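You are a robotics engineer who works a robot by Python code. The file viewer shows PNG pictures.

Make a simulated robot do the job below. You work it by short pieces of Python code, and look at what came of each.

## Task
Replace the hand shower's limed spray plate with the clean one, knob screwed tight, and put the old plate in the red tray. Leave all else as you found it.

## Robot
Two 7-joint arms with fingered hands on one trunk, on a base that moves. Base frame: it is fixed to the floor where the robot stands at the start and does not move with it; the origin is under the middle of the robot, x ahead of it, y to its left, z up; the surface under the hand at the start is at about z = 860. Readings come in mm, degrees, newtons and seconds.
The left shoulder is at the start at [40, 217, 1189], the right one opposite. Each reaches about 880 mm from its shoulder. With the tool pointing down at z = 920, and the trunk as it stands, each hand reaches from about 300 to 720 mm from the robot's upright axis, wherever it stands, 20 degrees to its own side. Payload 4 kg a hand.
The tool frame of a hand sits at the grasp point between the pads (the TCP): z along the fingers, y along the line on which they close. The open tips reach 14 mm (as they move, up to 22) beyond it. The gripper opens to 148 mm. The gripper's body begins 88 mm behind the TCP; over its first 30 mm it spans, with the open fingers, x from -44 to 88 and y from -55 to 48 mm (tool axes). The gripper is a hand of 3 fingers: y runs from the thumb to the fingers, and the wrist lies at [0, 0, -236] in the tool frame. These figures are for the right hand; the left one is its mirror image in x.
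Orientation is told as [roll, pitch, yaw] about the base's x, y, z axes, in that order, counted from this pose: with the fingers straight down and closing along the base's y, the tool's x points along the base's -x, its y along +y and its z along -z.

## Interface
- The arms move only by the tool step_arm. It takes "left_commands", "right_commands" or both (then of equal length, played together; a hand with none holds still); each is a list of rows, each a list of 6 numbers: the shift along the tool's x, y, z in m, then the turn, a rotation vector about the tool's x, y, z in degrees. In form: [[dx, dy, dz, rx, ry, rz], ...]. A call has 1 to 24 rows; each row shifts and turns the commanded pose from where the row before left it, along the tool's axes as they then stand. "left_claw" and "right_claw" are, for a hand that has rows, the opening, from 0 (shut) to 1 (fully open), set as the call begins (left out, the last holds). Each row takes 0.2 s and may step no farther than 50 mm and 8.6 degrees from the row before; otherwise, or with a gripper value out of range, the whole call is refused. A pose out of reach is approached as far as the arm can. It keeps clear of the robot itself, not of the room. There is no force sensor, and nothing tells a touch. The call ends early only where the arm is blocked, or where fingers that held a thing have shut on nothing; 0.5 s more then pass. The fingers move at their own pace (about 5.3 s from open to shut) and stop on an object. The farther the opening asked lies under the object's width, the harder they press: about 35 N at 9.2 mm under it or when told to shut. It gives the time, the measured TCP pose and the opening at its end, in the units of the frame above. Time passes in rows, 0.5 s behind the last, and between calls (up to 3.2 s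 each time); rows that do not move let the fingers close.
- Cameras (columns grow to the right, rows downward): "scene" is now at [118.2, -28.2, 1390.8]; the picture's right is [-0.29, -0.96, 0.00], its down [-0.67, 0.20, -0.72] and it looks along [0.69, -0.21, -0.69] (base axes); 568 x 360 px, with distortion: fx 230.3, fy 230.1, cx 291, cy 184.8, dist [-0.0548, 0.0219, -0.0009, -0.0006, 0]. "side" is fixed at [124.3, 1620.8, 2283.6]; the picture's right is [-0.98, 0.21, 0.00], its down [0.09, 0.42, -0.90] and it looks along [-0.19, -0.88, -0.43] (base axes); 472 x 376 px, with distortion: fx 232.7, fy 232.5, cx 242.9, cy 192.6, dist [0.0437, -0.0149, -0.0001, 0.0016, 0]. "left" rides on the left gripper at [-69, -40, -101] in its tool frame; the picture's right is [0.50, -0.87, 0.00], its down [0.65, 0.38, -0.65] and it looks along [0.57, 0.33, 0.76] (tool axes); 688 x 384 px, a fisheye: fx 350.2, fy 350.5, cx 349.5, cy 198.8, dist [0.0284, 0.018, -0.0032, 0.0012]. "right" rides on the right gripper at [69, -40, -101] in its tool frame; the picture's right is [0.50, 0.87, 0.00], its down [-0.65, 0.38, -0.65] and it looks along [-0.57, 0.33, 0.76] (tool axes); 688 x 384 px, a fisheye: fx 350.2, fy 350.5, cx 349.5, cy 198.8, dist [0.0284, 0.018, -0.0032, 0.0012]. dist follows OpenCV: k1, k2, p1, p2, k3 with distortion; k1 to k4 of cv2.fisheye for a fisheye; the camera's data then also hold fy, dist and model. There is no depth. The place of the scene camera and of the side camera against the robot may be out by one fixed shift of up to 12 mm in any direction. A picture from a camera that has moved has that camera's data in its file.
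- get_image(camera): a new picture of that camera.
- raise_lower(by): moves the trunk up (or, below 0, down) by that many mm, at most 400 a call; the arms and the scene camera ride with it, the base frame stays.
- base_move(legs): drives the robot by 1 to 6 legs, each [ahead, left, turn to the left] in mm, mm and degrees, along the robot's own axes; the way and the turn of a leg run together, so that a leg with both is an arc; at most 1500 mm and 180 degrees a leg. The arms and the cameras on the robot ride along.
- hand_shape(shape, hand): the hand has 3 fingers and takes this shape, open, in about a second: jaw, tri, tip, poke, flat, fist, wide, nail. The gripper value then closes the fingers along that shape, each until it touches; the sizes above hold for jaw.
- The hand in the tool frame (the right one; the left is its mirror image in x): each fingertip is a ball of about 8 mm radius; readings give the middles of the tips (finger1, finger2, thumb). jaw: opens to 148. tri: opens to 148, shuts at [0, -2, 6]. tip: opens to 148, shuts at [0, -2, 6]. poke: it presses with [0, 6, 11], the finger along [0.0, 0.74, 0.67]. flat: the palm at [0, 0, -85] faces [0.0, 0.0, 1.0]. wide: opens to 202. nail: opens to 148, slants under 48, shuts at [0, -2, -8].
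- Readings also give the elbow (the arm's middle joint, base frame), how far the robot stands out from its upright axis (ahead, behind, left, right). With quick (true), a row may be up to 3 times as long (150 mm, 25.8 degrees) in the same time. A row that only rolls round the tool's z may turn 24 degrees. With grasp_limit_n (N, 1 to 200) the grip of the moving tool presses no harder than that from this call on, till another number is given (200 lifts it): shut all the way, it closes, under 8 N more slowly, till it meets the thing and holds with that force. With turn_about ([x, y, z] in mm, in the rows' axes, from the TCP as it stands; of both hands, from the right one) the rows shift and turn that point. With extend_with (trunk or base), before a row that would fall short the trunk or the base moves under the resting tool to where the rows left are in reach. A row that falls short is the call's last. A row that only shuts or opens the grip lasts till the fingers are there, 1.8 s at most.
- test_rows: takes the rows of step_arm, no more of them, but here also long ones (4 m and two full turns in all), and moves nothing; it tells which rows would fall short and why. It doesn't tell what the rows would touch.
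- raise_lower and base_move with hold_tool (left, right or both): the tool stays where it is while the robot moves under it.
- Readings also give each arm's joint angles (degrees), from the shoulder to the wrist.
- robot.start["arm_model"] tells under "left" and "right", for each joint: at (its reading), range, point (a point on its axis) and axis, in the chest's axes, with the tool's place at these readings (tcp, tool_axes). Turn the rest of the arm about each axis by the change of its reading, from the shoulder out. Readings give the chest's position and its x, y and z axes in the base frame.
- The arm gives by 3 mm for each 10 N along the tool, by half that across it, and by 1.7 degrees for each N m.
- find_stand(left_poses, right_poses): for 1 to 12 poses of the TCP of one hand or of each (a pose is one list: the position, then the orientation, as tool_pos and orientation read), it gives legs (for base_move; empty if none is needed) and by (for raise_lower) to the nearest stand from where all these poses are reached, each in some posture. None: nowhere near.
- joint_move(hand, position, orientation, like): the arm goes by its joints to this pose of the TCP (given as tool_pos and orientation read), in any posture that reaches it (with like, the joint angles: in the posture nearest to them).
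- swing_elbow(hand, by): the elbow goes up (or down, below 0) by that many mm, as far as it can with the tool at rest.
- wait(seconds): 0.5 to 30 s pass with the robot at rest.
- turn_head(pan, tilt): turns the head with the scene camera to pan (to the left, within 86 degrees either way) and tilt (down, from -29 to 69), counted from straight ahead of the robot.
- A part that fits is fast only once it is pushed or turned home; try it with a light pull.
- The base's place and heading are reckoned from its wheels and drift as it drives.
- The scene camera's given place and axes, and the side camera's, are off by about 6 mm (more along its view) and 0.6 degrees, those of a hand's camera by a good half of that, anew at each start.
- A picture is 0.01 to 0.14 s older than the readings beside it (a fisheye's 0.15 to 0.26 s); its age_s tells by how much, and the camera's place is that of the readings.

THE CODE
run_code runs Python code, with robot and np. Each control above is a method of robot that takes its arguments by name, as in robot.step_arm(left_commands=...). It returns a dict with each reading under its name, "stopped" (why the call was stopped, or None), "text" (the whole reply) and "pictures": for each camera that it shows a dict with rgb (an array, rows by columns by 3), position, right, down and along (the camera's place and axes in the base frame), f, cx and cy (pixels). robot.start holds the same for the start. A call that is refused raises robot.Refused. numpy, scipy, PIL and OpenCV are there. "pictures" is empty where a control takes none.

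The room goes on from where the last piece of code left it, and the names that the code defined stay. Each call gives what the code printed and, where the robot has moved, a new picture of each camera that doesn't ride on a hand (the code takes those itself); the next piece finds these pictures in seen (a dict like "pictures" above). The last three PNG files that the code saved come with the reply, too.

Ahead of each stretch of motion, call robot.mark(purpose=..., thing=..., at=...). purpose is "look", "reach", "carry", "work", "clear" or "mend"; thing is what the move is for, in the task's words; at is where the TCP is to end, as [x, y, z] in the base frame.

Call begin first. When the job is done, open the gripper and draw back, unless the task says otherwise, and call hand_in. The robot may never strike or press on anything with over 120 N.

Request:
begin()

```text
The code runs in /workdir/runs/start0.
time: 0.0
left_tool_pos: [507.2, 20.3, 1065.1]
left_orientation: [-0.1, 0.0, 0.1]
left_opening: 147.8
left_shape: jaw
left_fingertips: [[-70.6, 40.9, 6.4], [71.2, 41.0, 6.1], [-0.1, -81.7, 6.0]]
left_joint angles: [108.8, 13.8, -97.5, 86.3, -106.0, 107.3, -53.1]
left_elbow: [383.9, 276.1, 1302.1]
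right_tool_pos: [396.6, -454.8, 1093.4]
right_orientation: [0.0, 0.1, 0.0]
right_opening: 147.8
right_shape: jaw
right_fingertips: [[71.3, 40.9, 5.7], [-71.6, 40.4, 6.4], [-0.5, -82.1, 5.9]]
right_joint angles: [100.8, -9.8, 75.8, 104.4, 29.5, 128.7, -53.6]
right_elbow: [398.2, -183.7, 1261.8]
trunk travel left (down, up): [-359.0, 146.0]
robot x, y, heading: [1.1, 1.1, -0.1]
stands out: [602.0, 276.0, 339.0, 545.0]
chest position: [6.2, -1.6, 1188.0]
chest axes: [[1.0, 0.0, -0.005], [0.0, 1.0, 0.0007], [0.005, -0.0007, 1.0]]
head pan, tilt: [-16.6, 43.7]
at 0 s; pictures: scene, side
```

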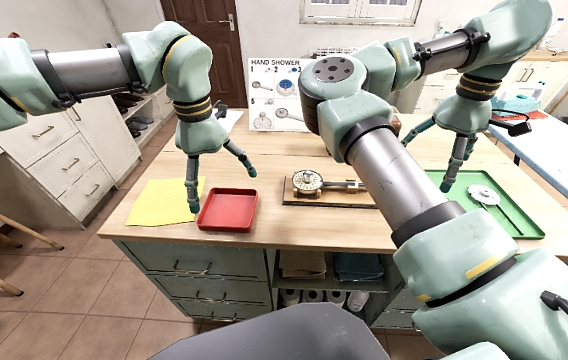

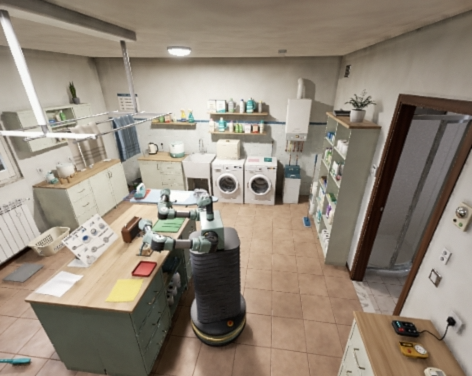

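```python
from PIL import Image
import cv2, json
print({k:(v if k not in('pictures','text') else '...') for k,v in robot.start.items()})
def save(p,name,scale=2,crop=None):
    im=Image.fromarray(p['rgb'])
    if crop: im=im.crop(crop)
    im=im.resize((int(im.width*scale),int(im.height*scale)),Image.LANCZOS); im.save(name)
def pic(c):
    r=robot.get_image(camera=c); return r['pictures'][c]
P={c:pic(c) for c in ['scene','left','right']}
for c in P:
    print(c,{k:v for k,v in P[c].items() if k!='rgb'})
save(P['scene'],'scene.png',3);save(P['left'],'left.png');save(P['right'],'right.png')
```

```text
{'stopped': None, 'text': '...', 'time': 0.0, 'left_tool_pos': [507.2, 20.3, 1065.1], 'left_orientation': [-0.1, 0.0, 0.1], 'left_opening': 147.8, 'left_shape': 'jaw', 'left_fingertips': [[-70.6, 40.9, 6.4], [71.2, 41.0, 6.1], [-0.1, -81.7, 6.0]], 'left_joint angles': [108.8, 13.8, -97.5, 86.3, -106.0, 107.3, -53.1], 'left_elbow': [383.9, 276.1, 1302.1], 'right_tool_pos': [396.6, -454.8, 1093.4], 'right_orientation': [0.0, 0.1, 0.0], 'right_opening': 147.8, 'right_shape': 'jaw', 'right_fingertips': [[71.3, 40.9, 5.7], [-71.6, 40.4, 6.4], [-0.5, -82.1, 5.9]], 'right_joint angles': [100.8, -9.8, 75.8, 104.4, 29.5, 128.7, -53.6], 'right_elbow': [398.2, -183.7, 1261.8], 'trunk travel left (down, up)': [-359.0, 146.0], 'robot x, y, heading': [1.1, 1.1, -0.1], 'stands out': [602.0, 276.0, 339.0, 545.0], 'chest position': [6.2, -1.6, 1188.0], 'chest axes': [[1.0, 0.0, -0.005], [0.0, 1.0, 0.0007], [0.005, -0.0007, 1.0]], 'head pan, tilt': [-16.6, 43.7], 'pictures': '...', 'arm_model': {'left': {'at': [108.81, 13.78, -97.46, 86.3, -106.02, 107.25, -53.05], 'range': [[-66.0, 170.0], [-23.0, 147.0], [-147.0, 147.0], [2.0, 144.0], [-164.0, 164.0], [-164.0, 164.0], [-172.0, 172.0]], 'point':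 [[34.1, 147.2, 0.9], [34.1, 217.4, 0.9], [134.7, 243.5, 35.6], [377.3, 275.5, 115.5], [433.2, 200.5, 122.9], [494.4, 21.9, 118.4], [494.9, 21.8, 63.4]], 'axis': [[0.0, -1.0, 0.0007], [-0.327, 0.0006, 0.945], [-0.9178, -0.2385, -0.3175], [0.2951, 0.1254, -0.9472], [-0.3244, 0.9456, 0.0241], [0.5152, 0.6928, 0.5045], [-0.0092, 0.0007, 1.0]], 'slides': [False, False, False, False, False, False, False], 'tcp': [496.6, 21.7, -117.3], 'tool_axes': [[-1.0, -0.0009, -0.0092], [-0.0009, 1.0, -0.0007], [0.0092, -0.0007, -1.0]]}, 'right': {'at': [100.75, -9.84, 75.77, 104.35, 29.47, 128.73, -53.6], 'range': [[-66.0, 170.0], [-23.0, 147.0], [-147.0, 147.0], [2.0, 144.0], [-164.0, 164.0], [-164.0, 164.0], [-172.0, 172.0]], 'point': [[34.1, -145.6, 1.1], [34.1, -215.8, 1.1], [140.1, -197.0, 21.8], [390.8, -182.0, 78.2], [408.4, -270.1, 105.2], [384.3, -452.9, 146.4], [384.8, -452.9, 91.4]], 'axis': [[0.0, -1.0, 0.0007], [0.1915, -0.0007, -0.9815], [0.9671, 0.171, 0.1885], [0.2268, -0.2429, -0.9432], [-0.1279, -0.9674, 0.2184], [0.5183, -0.6973, -0.4951], [0.0089, -0.0006, -1.0]], 'slides': [False, False, False, False, False, False, False], 'tcp': [386.4, -453.0, -89.2], 'tool_axes': [[-1.0, 0.0, -0.0089], [0.0, 1.0, -0.0006], [0.0089, -0.0006, -1.0]]}}}
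scene {'position': array([ 118.2,  -28.2, 1390.8]), 'right': array([-2.858e-01, -9.583e-01,  8.000e-04]), 'down': array([-0.6652,  0.1978, -0.72  ]), 'along': array([ 0.6898, -0.2063, -0.694 ]), 'f': 230.3, 'cx': 291.0, 'cy': 184.8, 'fy': 230.1, 'dist': array([-0.0548,  0.0219, -0.0009, -0.0006,  0.    ]), 'model': 'radial', 'age_s': 0.095}
left {'position': array([ 575.4,  -19. , 1164.9]), 'right': array([-4.996e-01, -8.663e-01, -3.000e-04]), 'down': array([-0.6555,  0.3778,  0.6539]), 'along': array([-0.5664,  0.3269, -0.7565]), 'f': 350.2, 'cx': 349.5, 'cy': 198.8, 'fy': 350.5, 'dist': array([ 0.0284,  0.018 , -0.0032,  0.0012]), 'model': 'fisheye', 'age_s': 0.217}
right {'position': array([ 329.3, -495.3, 1193.4]), 'right': array([-0.5008,  0.8655,  0.0022]), 'down': array([0.6561, 0.3779, 0.6533]), 'along': array([ 0.5646,  0.3285, -0.7572]), 'f': 350.2, 'cx': 349.5, 'cy': 198.8, 'fy': 350.5, 'dist': array([ 0.0284,  0.018 , -0.0032,  0.0012]), 'model': 'fisheye', 'age_s': 0.23}
at 0 s; pictures: scene.png, left.png, right.png
```

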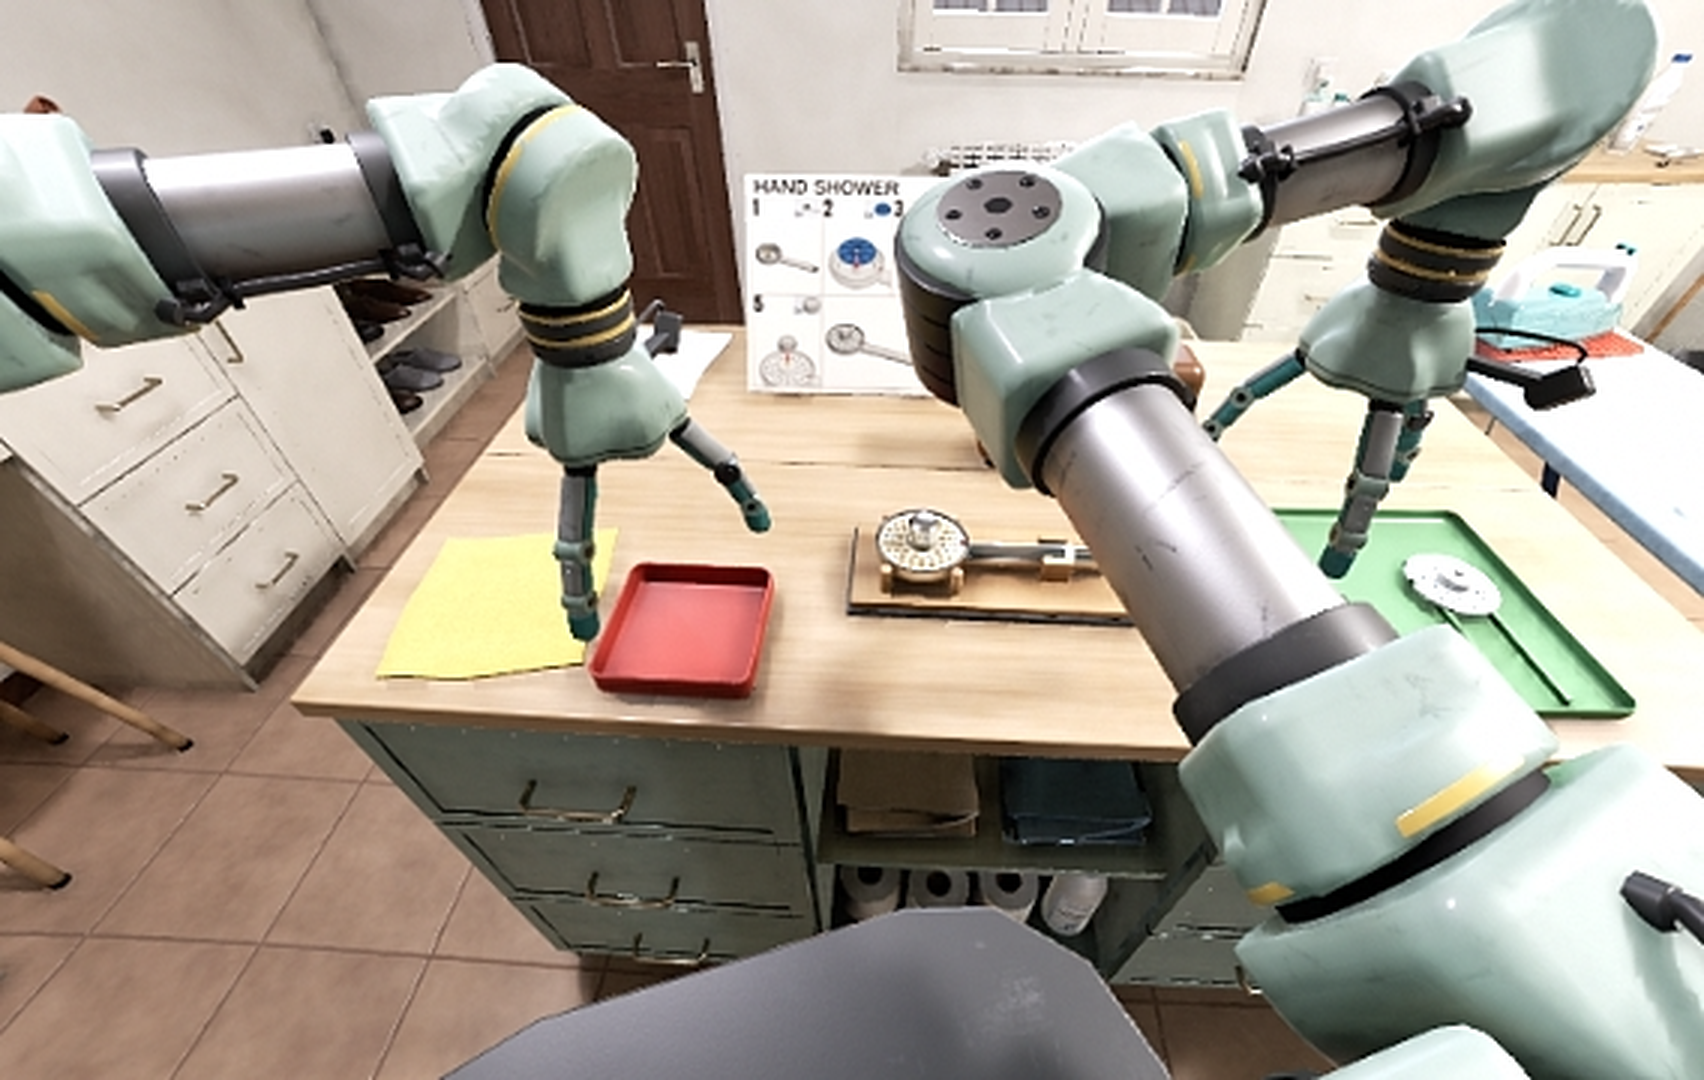

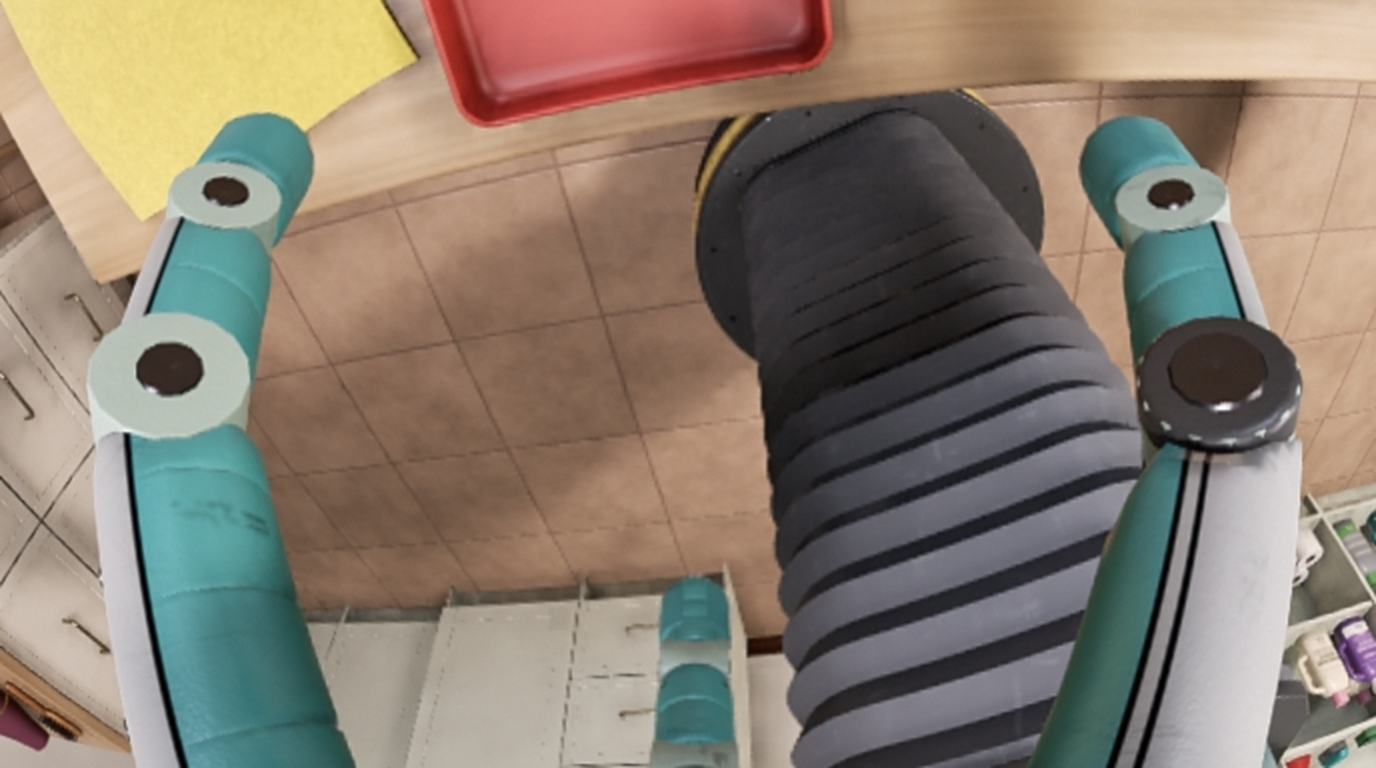

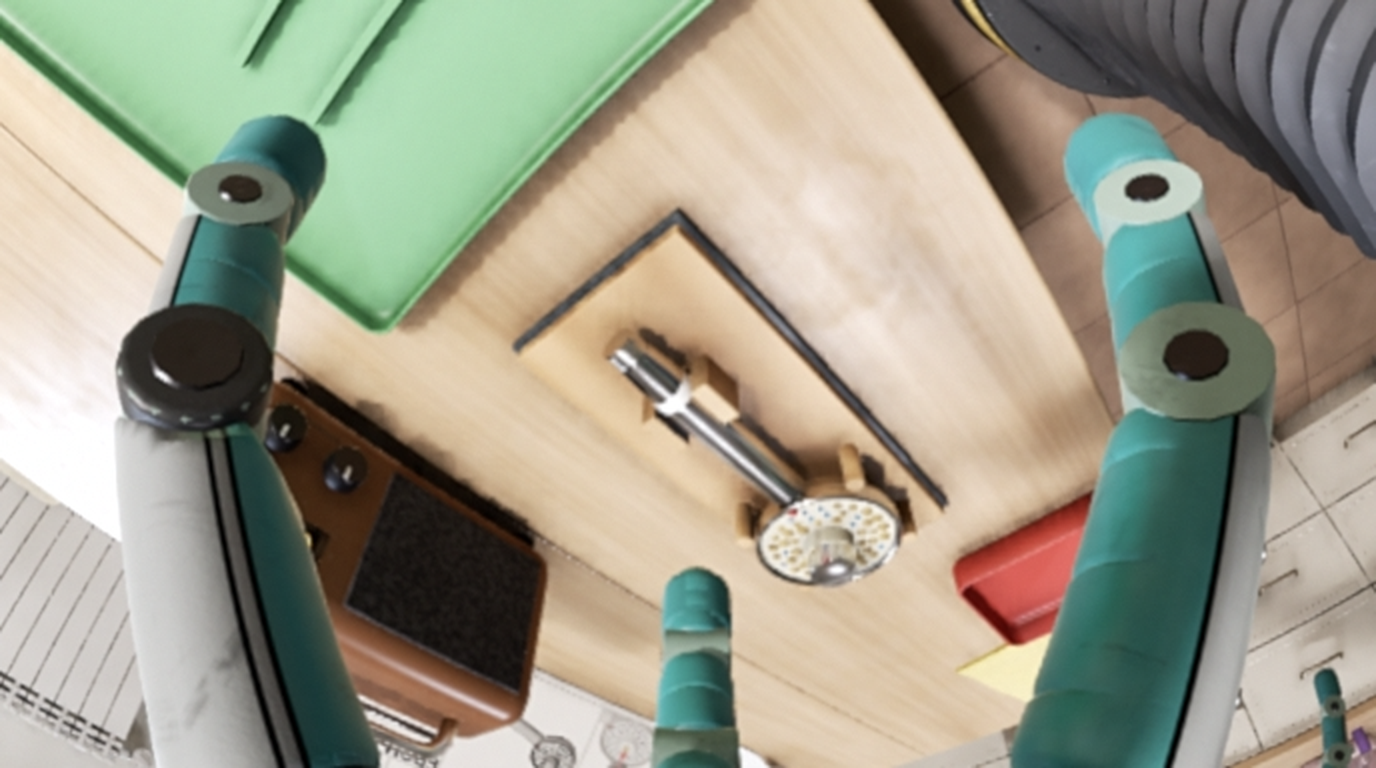

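```python
save(P['scene'],'a.png',10,(240,50,330,140))
save(P['scene'],'b.png',8,(270,150,400,220))
save(P['right'],'c.png',8,(350,200,490,310))
```

```text
at 0 s; pictures: a.png, b.png, c.png
```

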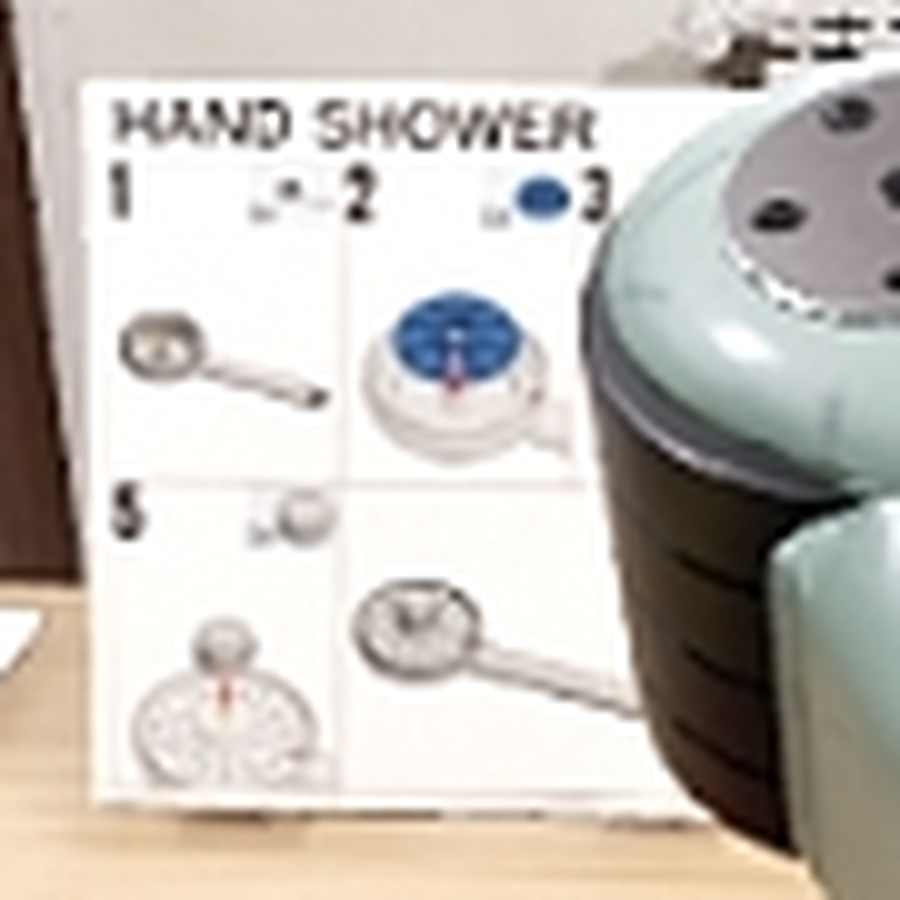

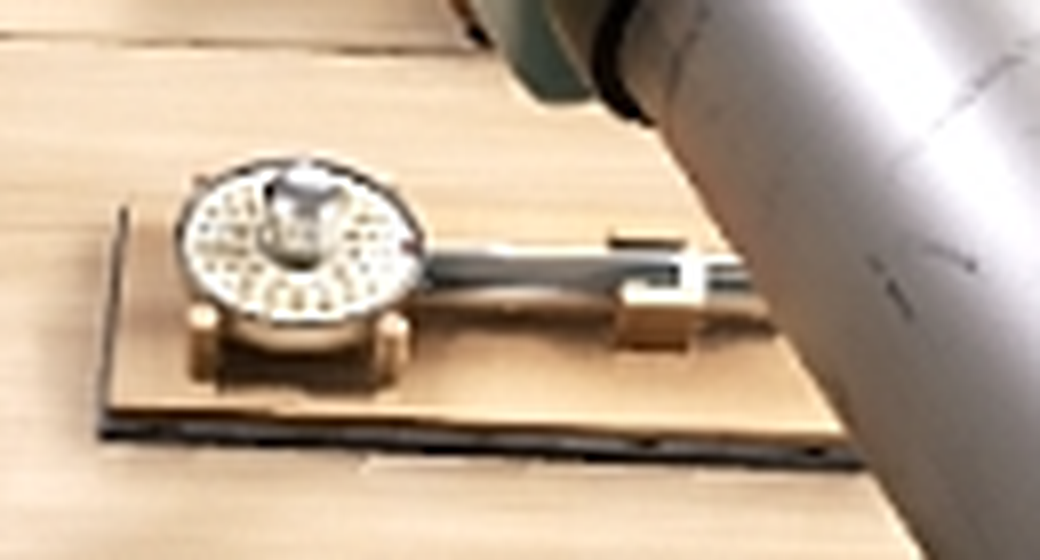

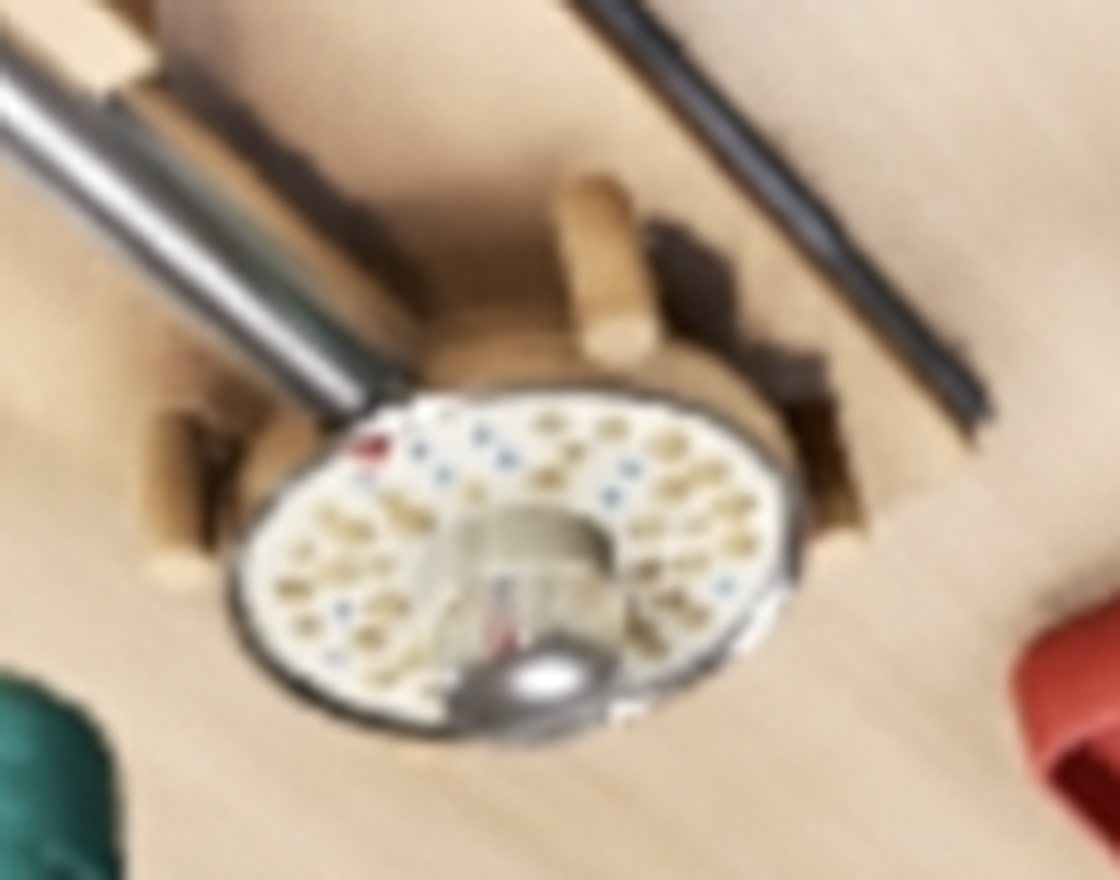

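```python
P['side']=pic('side')
save(P['side'],'a.png',7,(40,180,240,320))
save(P['scene'],'b.png',10,(440,160,560,250))
save(P['right'],'c.png',6,(150,300,450,384))
```

```text
at 0 s; pictures: a.png, b.png, c.png
```

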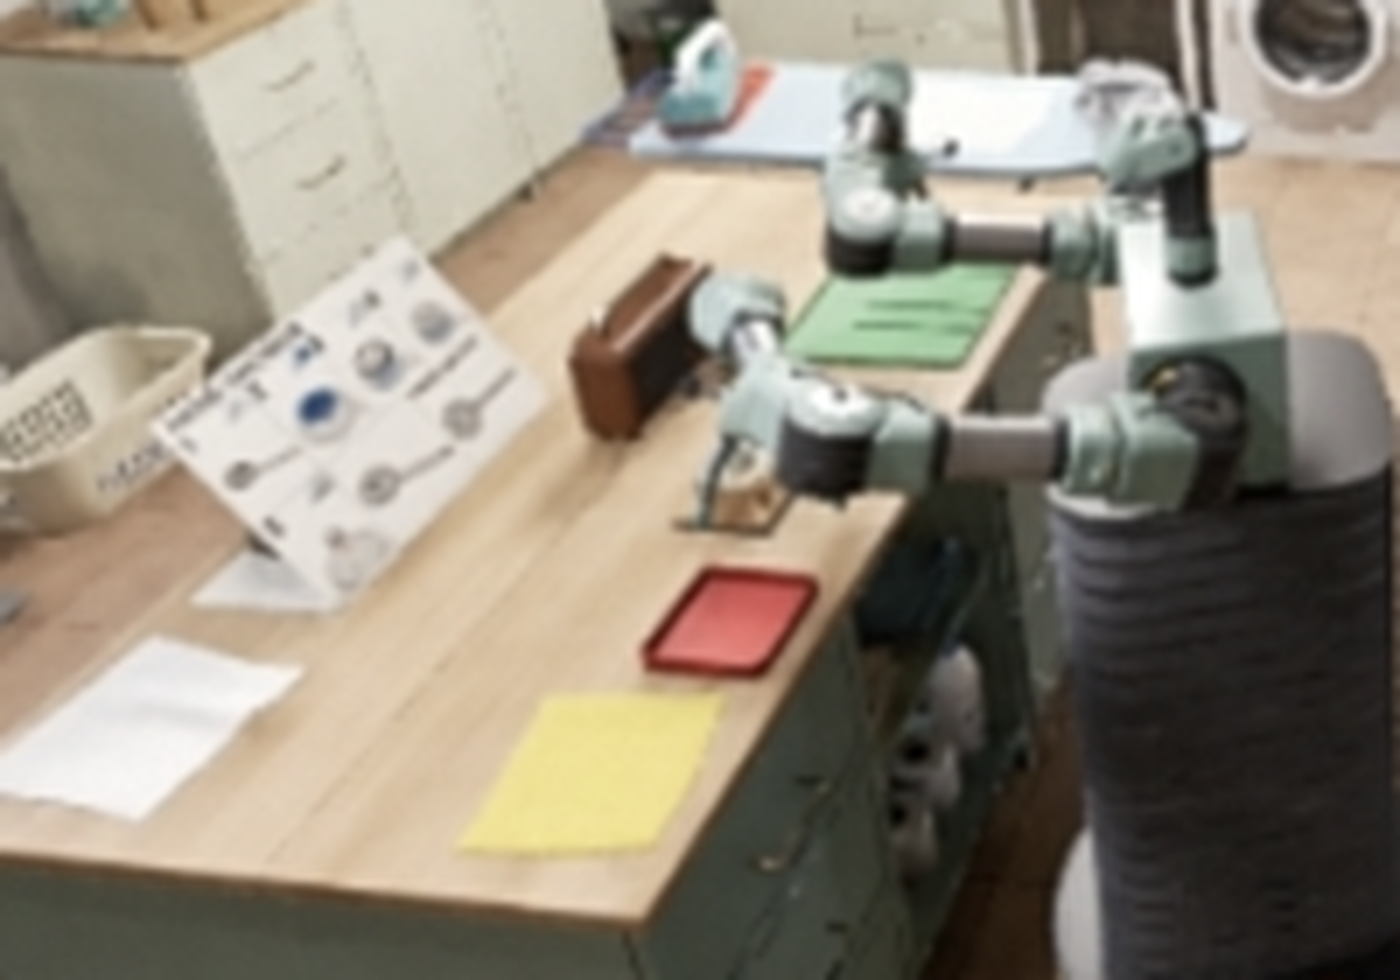

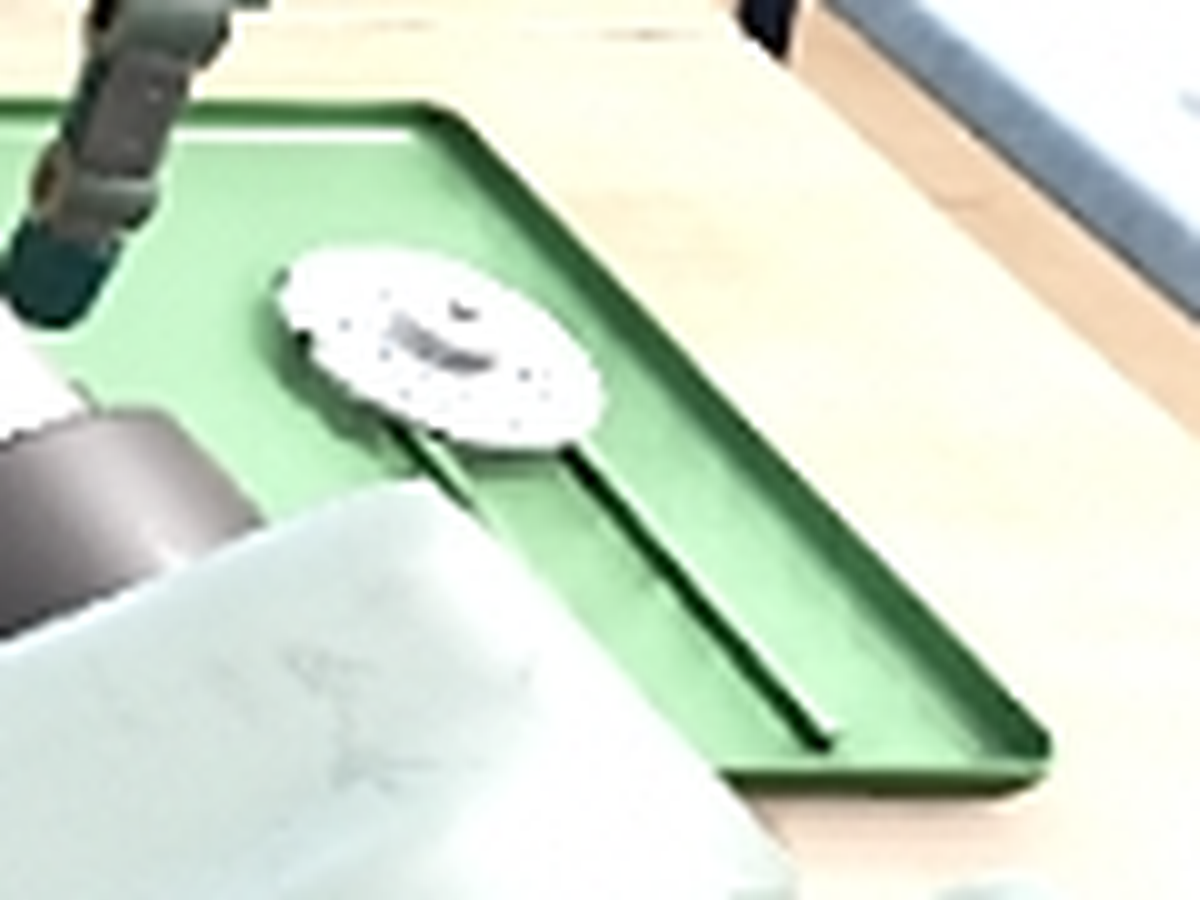

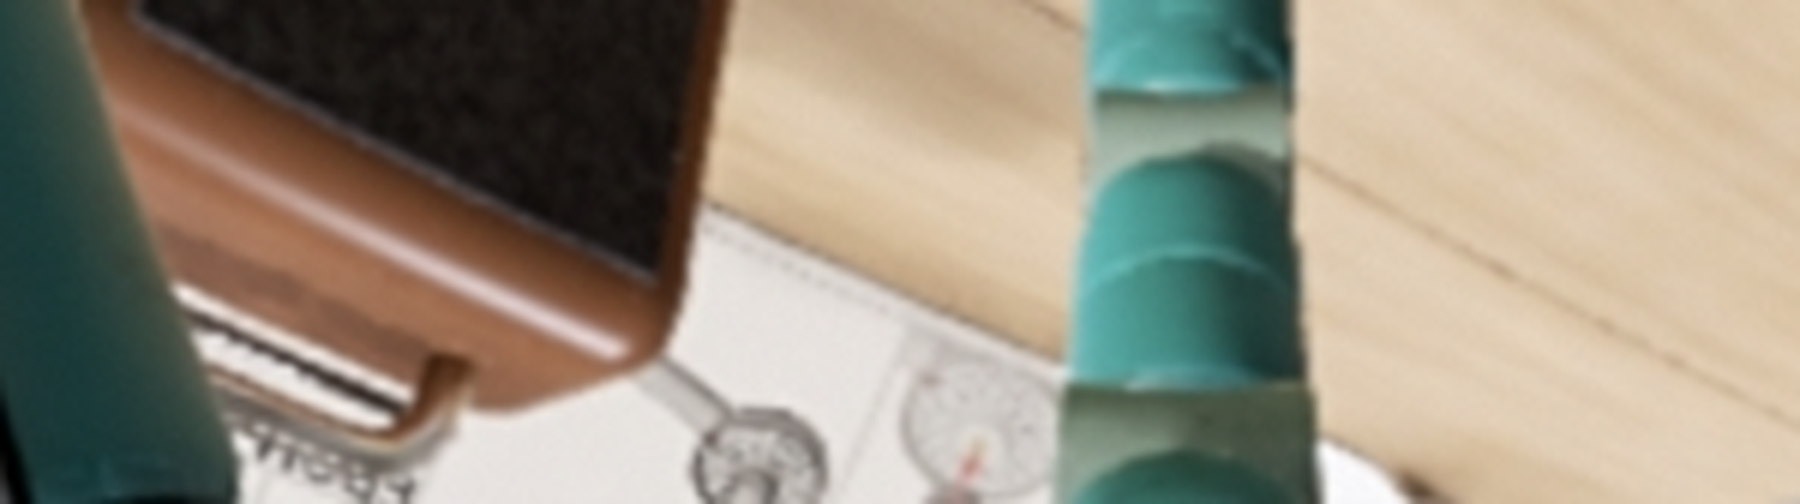

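```python
from scipy.spatial.transform import Rotation as Rot
def ray(p,u,v):
    K=np.array([[p['f'],0,p['cx']],[0,p['fy'],p['cy']],[0,0,1]])
    pt=np.array([[[u,v]]],float)
    if p['model']=='fisheye': n=cv2.fisheye.undistortPoints(pt,K,np.array(p['dist'],float))[0,0]
    else: n=cv2.undistortPoints(pt,K,np.array(p['dist'],float))[0,0]
    d=n[0]*p['right']+n[1]*p['down']+p['along']
    return np.array(p['position'],float),d/np.linalg.norm(d)
def onz(p,u,v,z):
    o,d=ray(p,u,v); return o+d*(z-o[2])/d[2]
def proj(p,X):
    X=np.atleast_2d(np.array(X,float))-p['position']
    C=np.stack([X@p['right'],X@p['down'],X@p['along']],1)
    K=np.array([[p['f'],0,p['cx']],[0,p['fy'],p['cy']],[0,0,1]])
    if p['model']=='fisheye':
        r=np.hypot(C[:,0],C[:,1]); th=np.arctan2(r,C[:,2]); k=p['dist']
        td=th*(1+k[0]*th**2+k[1]*th**4+k[2]*th**6+k[3]*th**8)
        s=td/np.maximum(r,1e-9)
        return np.stack([C[:,0]*s*p['f']+p['cx'],C[:,1]*s*p['fy']+p['cy']],1)
    return cv2.projectPoints(C.reshape(-1,1,3),np.zeros(3),np.zeros(3),K,np.array(p['dist'],float))[0][:,0]
def tri(*obs):
    A=np.zeros((3,3));b=np.zeros(3);L=[]
    for p,u,v in obs:
        o,d=ray(p,u,v);M=np.eye(3)-np.outer(d,d);A+=M;b+=M@o;L.append((o,M))
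    X=np.linalg.solve(A,b)
    return X,[round(float(np.linalg.norm(M@(X-o))),1) for o,M in L]
def ortho(p,c,z,half,res=0.2):
    # top view: x up, y left
    n=int(2*half/res)
    a=(np.arange(n)-n/2+.5)*res
    Y,X=np.meshgrid(c[1]-a,c[0]-a)
    uv=proj(p,np.stack([X.ravel(),Y.ravel(),np.full(X.size,z)],1)).astype(np.float32)
    return cv2.remap(p['rgb'],uv[:,0].reshape(n,n),uv[:,1].reshape(n,n),cv2.INTER_CUBIC)
np.set_printoptions(precision=1,suppress=True)
S=P['scene'];R0=P['right']
def cs(x,y,s,x0,y0): return (x/s+x0-.5,y/s+y0-.5)
print('red mark',tri((S,*cs(410,246,8,270,150)),(R0,*cs(372,447,8,350,200))))
print('knob top',tri((S,*cs(303,185,8,270,150)),(R0,*cs(530,690,8,350,200))))
print('post',tri((S,*cs(393,322,8,270,150)),(R0,*cs(620,340,8,350,200))))
print('board corner',tri((S,*cs(100,438,8,270,150)),(R0,*cs(990,405,8,350,200))))
print('clean plate',onz(S,*cs(440,350,10,440,160),875))
for u,v in [(635,563),(773,567),(752,690),(588,683)]: print('red tray',onz(S,u/3,v/3,885))
for u,v in [(295,703),(1180,750),(750,392),(930,395)]: print('table',onz(S,u/3,v/3,860))
print('radio',onz(R0,535/2,535/2,860),onz(R0,300/2,380/2,860))
Image.fromarray(ortho(S,(550,-250),865,500,0.8)).save('a.png')
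Image.fromarray(ortho(R0,(550,-250),865,500,0.8)).save('b.png')
```

```text
red mark (array([ 598.7, -268.8,  902.1]), [1.1, 1.1])
knob top (array([ 614.2, -228.8,  928.9]), [0.2, 0.2])
post (array([ 561.1, -247.3,  900.6]), [0.0, 0.0])
board corner (array([ 573.3, -135.4,  858.7]), [0.6, 0.6])
clean plate [ 412.8 -756.4  875. ]
red tray [679.4  64.  885. ]
red tray [632.4 -73.9 885. ]
red tray [486.5 -27.5 885. ]
red tray [534.7 112.1 885. ]
table [607.5 383.4 860. ]
table [ 335.8 -371.   860. ]
table [1027.6 -111.   860. ]
table [ 943.9 -361.9  860. ]
radio [ 764.8 -390.8  860. ] [ 699.7 -593.6  860. ]
at 0 s; pictures: a.png, b.png
```

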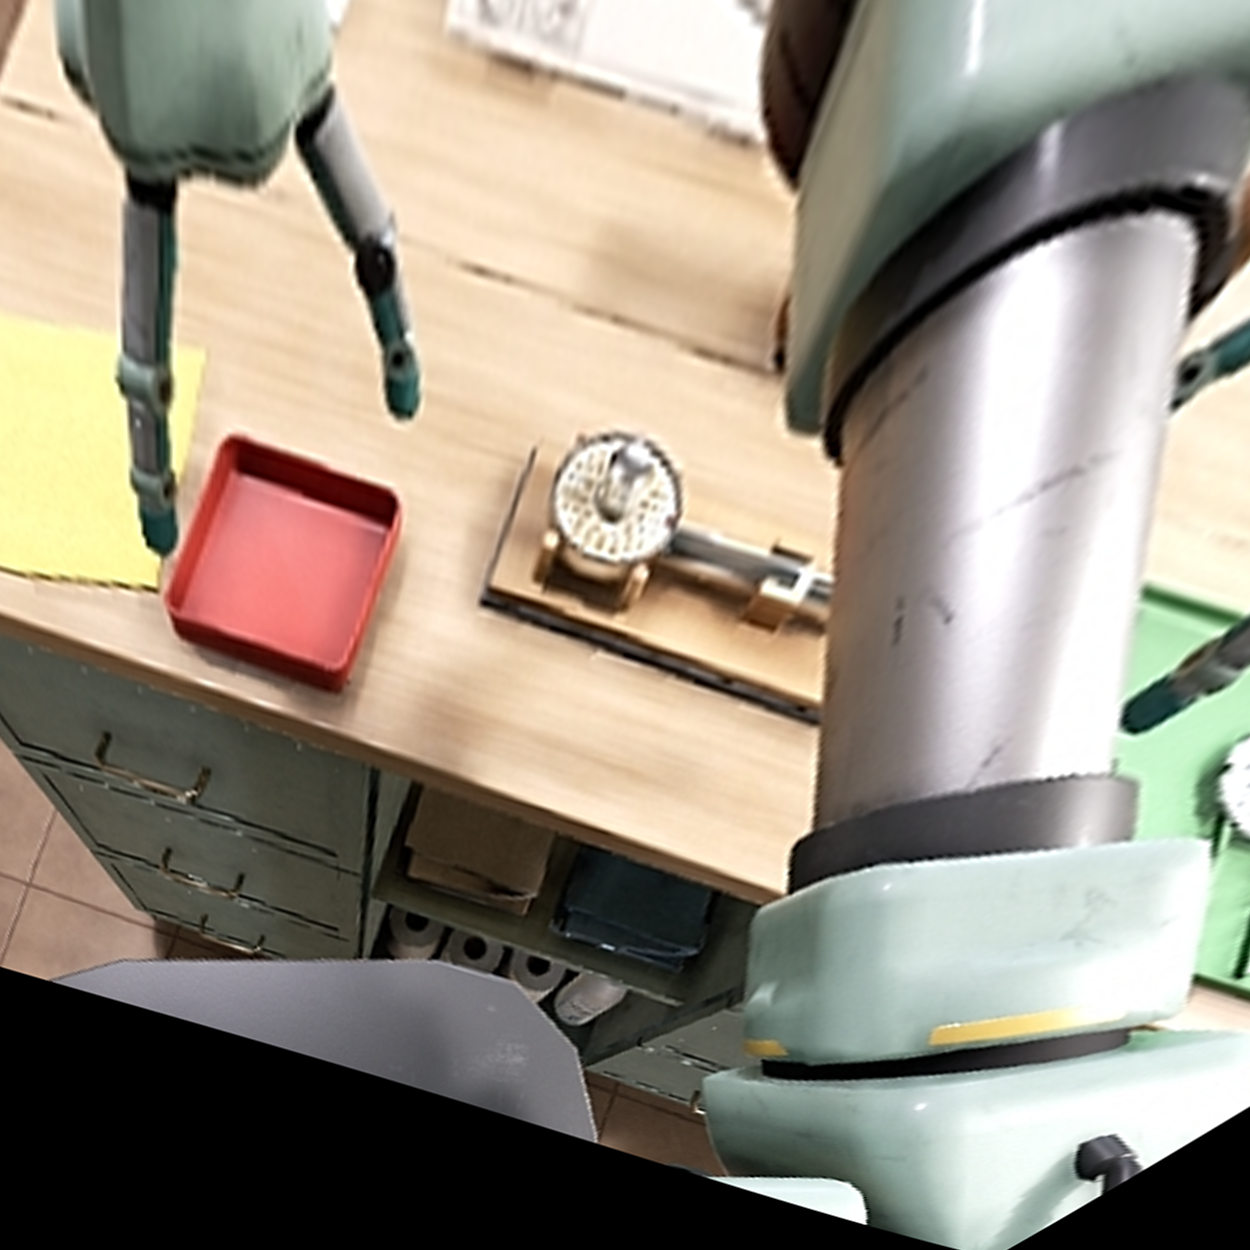

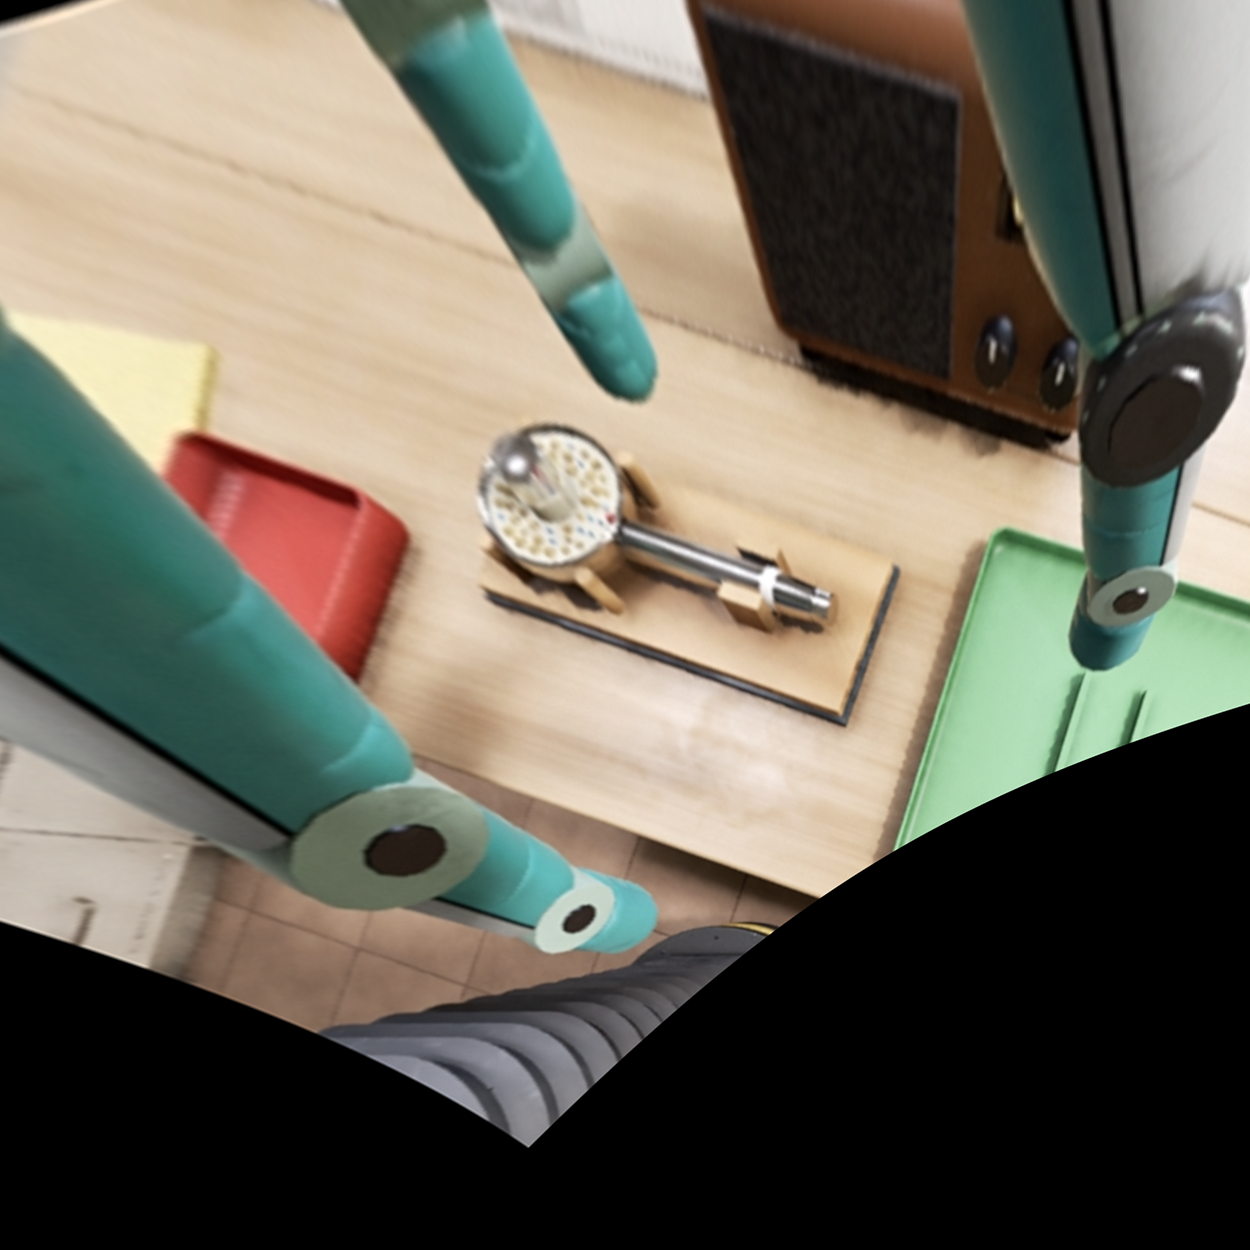

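```python
r=robot.find_stand(left_poses=[[612,-228,935,0,0,0],[612,-228,1000,0,0,-90]],right_poses=[[612,-228,915,0,0,0],[413,-756,890,0,0,-20],[413,-756,960,0,0,-20],[585,15,885,0,0,20],[585,15,960,0,0,20]])
print(r['text'])
AM=robot.start['arm_model']
def fk(h,q):
    m=AM[h];T=np.eye(4);pts=[]
    for i in range(7):
        a=np.array(m['axis'][i]);a=a/np.linalg.norm(a);p=np.array(m['point'][i])
        pts.append(T[:3,:3]@p+T[:3,3])
        Ri=Rot.from_rotvec(a*np.radians(q[i]-m['at'][i])).as_matrix()
        Ti=np.eye(4);Ti[:3,:3]=Ri;Ti[:3,3]=p-Ri@p;T=T@Ti
    return T[:3,:3]@np.array(m['tcp'])+T[:3,3],T[:3,:3]@np.array(m['tool_axes']).T,np.array(pts)
for h in AM:
    p=np.array(AM[h]['point']);print(np.linalg.norm(p[3]-p[1]),np.linalg.norm(p[5]-p[3]))
L0=P['left']
for u,v in [(100,283),(500,160),(900,92),(1300,80)]: print('edge',onz(L0,u/2,v/2,860))
for u,v in [(870,0),(1000,190),(1110,420)]: print('edge',onz(R0,u/2,v/2,860))
for u,v in [(697,200),(720,120),(1040,200),(985,100),(750,355)]: print('base',onz(L0,u/2,v/2,150),onz(L0,u/2,v/2,250))
```

```text
legs: None
by: None
366.462835769195 279.3452702302296
366.49930422853464 279.42852395559044
edge [618.8 392.7 860. ]
edge [520.3 120.1 860. ]
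edge [458.  -54.3 860. ]
edge [ 380.  -266.8  860. ]
edge [ 330.8 -403.1  860. ]
edge [ 370.  -284.3  860. ]
edge [447.5 -81.3 860. ]
base [172.2 217.5 150. ] [211.9 194.2 250. ]
base [270.  121.6 150. ] [300.1 107.7 250. ]
base [ -91.4 -291.1  150. ] [ -25.7 -264.3  250. ]
base [ 115.6 -254.7  150. ] [ 160.9 -231.5  250. ]
base [-142.   287.7  150. ] [-71.3 257.4 250. ]
at 0 s; pictures: scene, side
```

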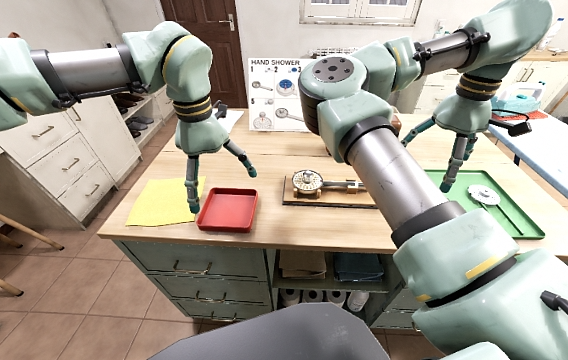

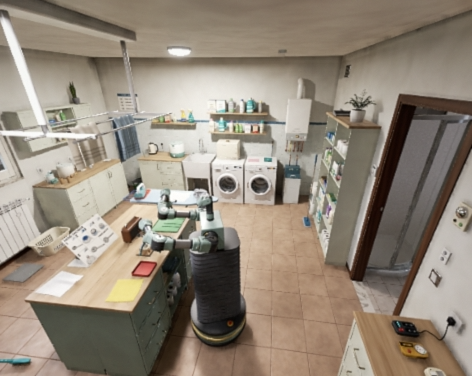

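```python
from scipy.optimize import least_squares
D0=np.diag([-1.,1,-1])
def Rof(o): return Rot.from_euler('xyz',o,degrees=True).as_matrix()@D0
def ik(h,pos,Rm,q0,wz=0.0):
    lo,hi=np.array(AM[h]['range']).T
    def f(q):
        p,R,pts=fk(h,q)
        marg=np.minimum(q-lo,hi-q)
        return np.r_[(p-pos),300*Rot.from_matrix(R@Rm.T).as_rotvec(),0.002*(q-q0),0.05*np.maximum(0,12-marg)]
    s=least_squares(f,np.clip(q0,lo+.1,hi-.1),bounds=(lo,hi))
    return s.x,np.linalg.norm(s.fun[:6])
def tochest(p,b,dz=0):
    Rb=Rot.from_euler('z',b[2],degrees=True).as_matrix()
    return Rb.T@(np.array(p,float)-[b[0],b[1],0])-[6,-1.6,1188+dz]
for b in [(100,-50,-10),(95,-60,-8),(100,-40,-14),(90,-40,-12)]:
    print(b,'edge dist',443-0.941*b[0]+0.339*b[1])
    for h,n,p in [('left','head',(612,-228,930)),('right','head',(612,-228,915)),('right','clean',(413,-756,890)),('right','red',(585,10,885))]:
        q,e=ik(h,tochest(p,b),D0,np.array(AM[h]['at']))
        print('  ',h,n,q,round(e,2),fk(h,q)[2][3])
print(robot.find_stand(right_poses=[[612,-228,915,0,0,0],[413,-756,890,0,0,-20],[413,-756,960,0,0,-20],[585,15,885,0,0,20],[585,15,960,0,0,20]])['text'])
print(robot.find_stand(left_poses=[[612,-228,935,0,0,0],[612,-228,1000,0,0,-90]])['text'])
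```

```text
(100, -50, -10) edge dist 331.95
   left head [  93.1   -4.8 -101.5   63.4 -111.2   97.3  -52.4] 0.0 [395.3 157.4  16.5]
   right head [107.3 -23.  147.   61.6  26.1  80.5  48.4] 79.47 [368.3 -88.   80.4]
   right clean [ 77.3  19.8  85.3  63.7  67.2 113.4 -29.9] 0.0 [ 360.4 -367.5  -68.2]
   right red [ 81.2 -23.  147.    2.    9.7 110.   75.4] 156.25 [369.1 -88.2 -74.8]
(95, -60, -8) edge dist 333.26500000000004
   left head [  93.    -6.2 -101.5   61.6 -111.    97.4  -52.8] 0.0 [393.7 148.5  15.8]
   right head [108.3 -23.  147.   64.7  27.8  78.5  46.6] 75.65 [366.8 -88.   86.4]
   right clean [ 76.7  19.8  85.5  67.5  66.9 114.5 -34.3] 0.0 [ 359.5 -368.   -71.6]
   right red [ 81.4 -23.  147.    2.    9.2 109.6  75.7] 148.33 [369.4 -88.2 -73.5]
(100, -40, -14) edge dist 335.34
   left head [  93.3   -0.8 -101.7   66.5 -111.4   96.9  -53.1] 0.0 [398.5 182.8  17.9]
   right head [101.6 -23.  147.   44.5  16.9  90.   58. ] 84.27 [374.5 -88.1  47.2]
   right clean [ 78.6  18.2  84.9  56.3  67.4 111.3 -20.1] 0.0 [ 365.8 -358.6  -61.4]
   right red [ 80.8 -23.  147.    2.   12.  109.4  75.5] 172.44 [368.6 -88.2 -77.2]
(90, -40, -12) edge dist 344.75
   left head [  93.1   -4.4 -101.9   60.5 -110.7   97.4  -55.8] 0.0 [395.8 160.2  15.8]
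   right head [104.5 -23.  147.   52.7  21.5  84.3  54.2] 73.92 [371.8 -88.1  64.1]
   right clean [ 78.6  20.2  85.5  55.8  67.3 110.9 -21.5] 0.0 [ 360.8 -370.   -60.4]
   right red [ 81.2 -23.  147.    2.   10.7 108.9  75.8] 156.16 [369.2 -88.2 -74.4]
legs: [[75.0, -150.0, 0.0], [0.0, 0.0, 30.0]]
by: 0.0
legs: [[150.0, -75.0, 0.0], [0.0, 0.0, -15.0]]
by: 0.0
at 0 s; pictures: scene, side
```

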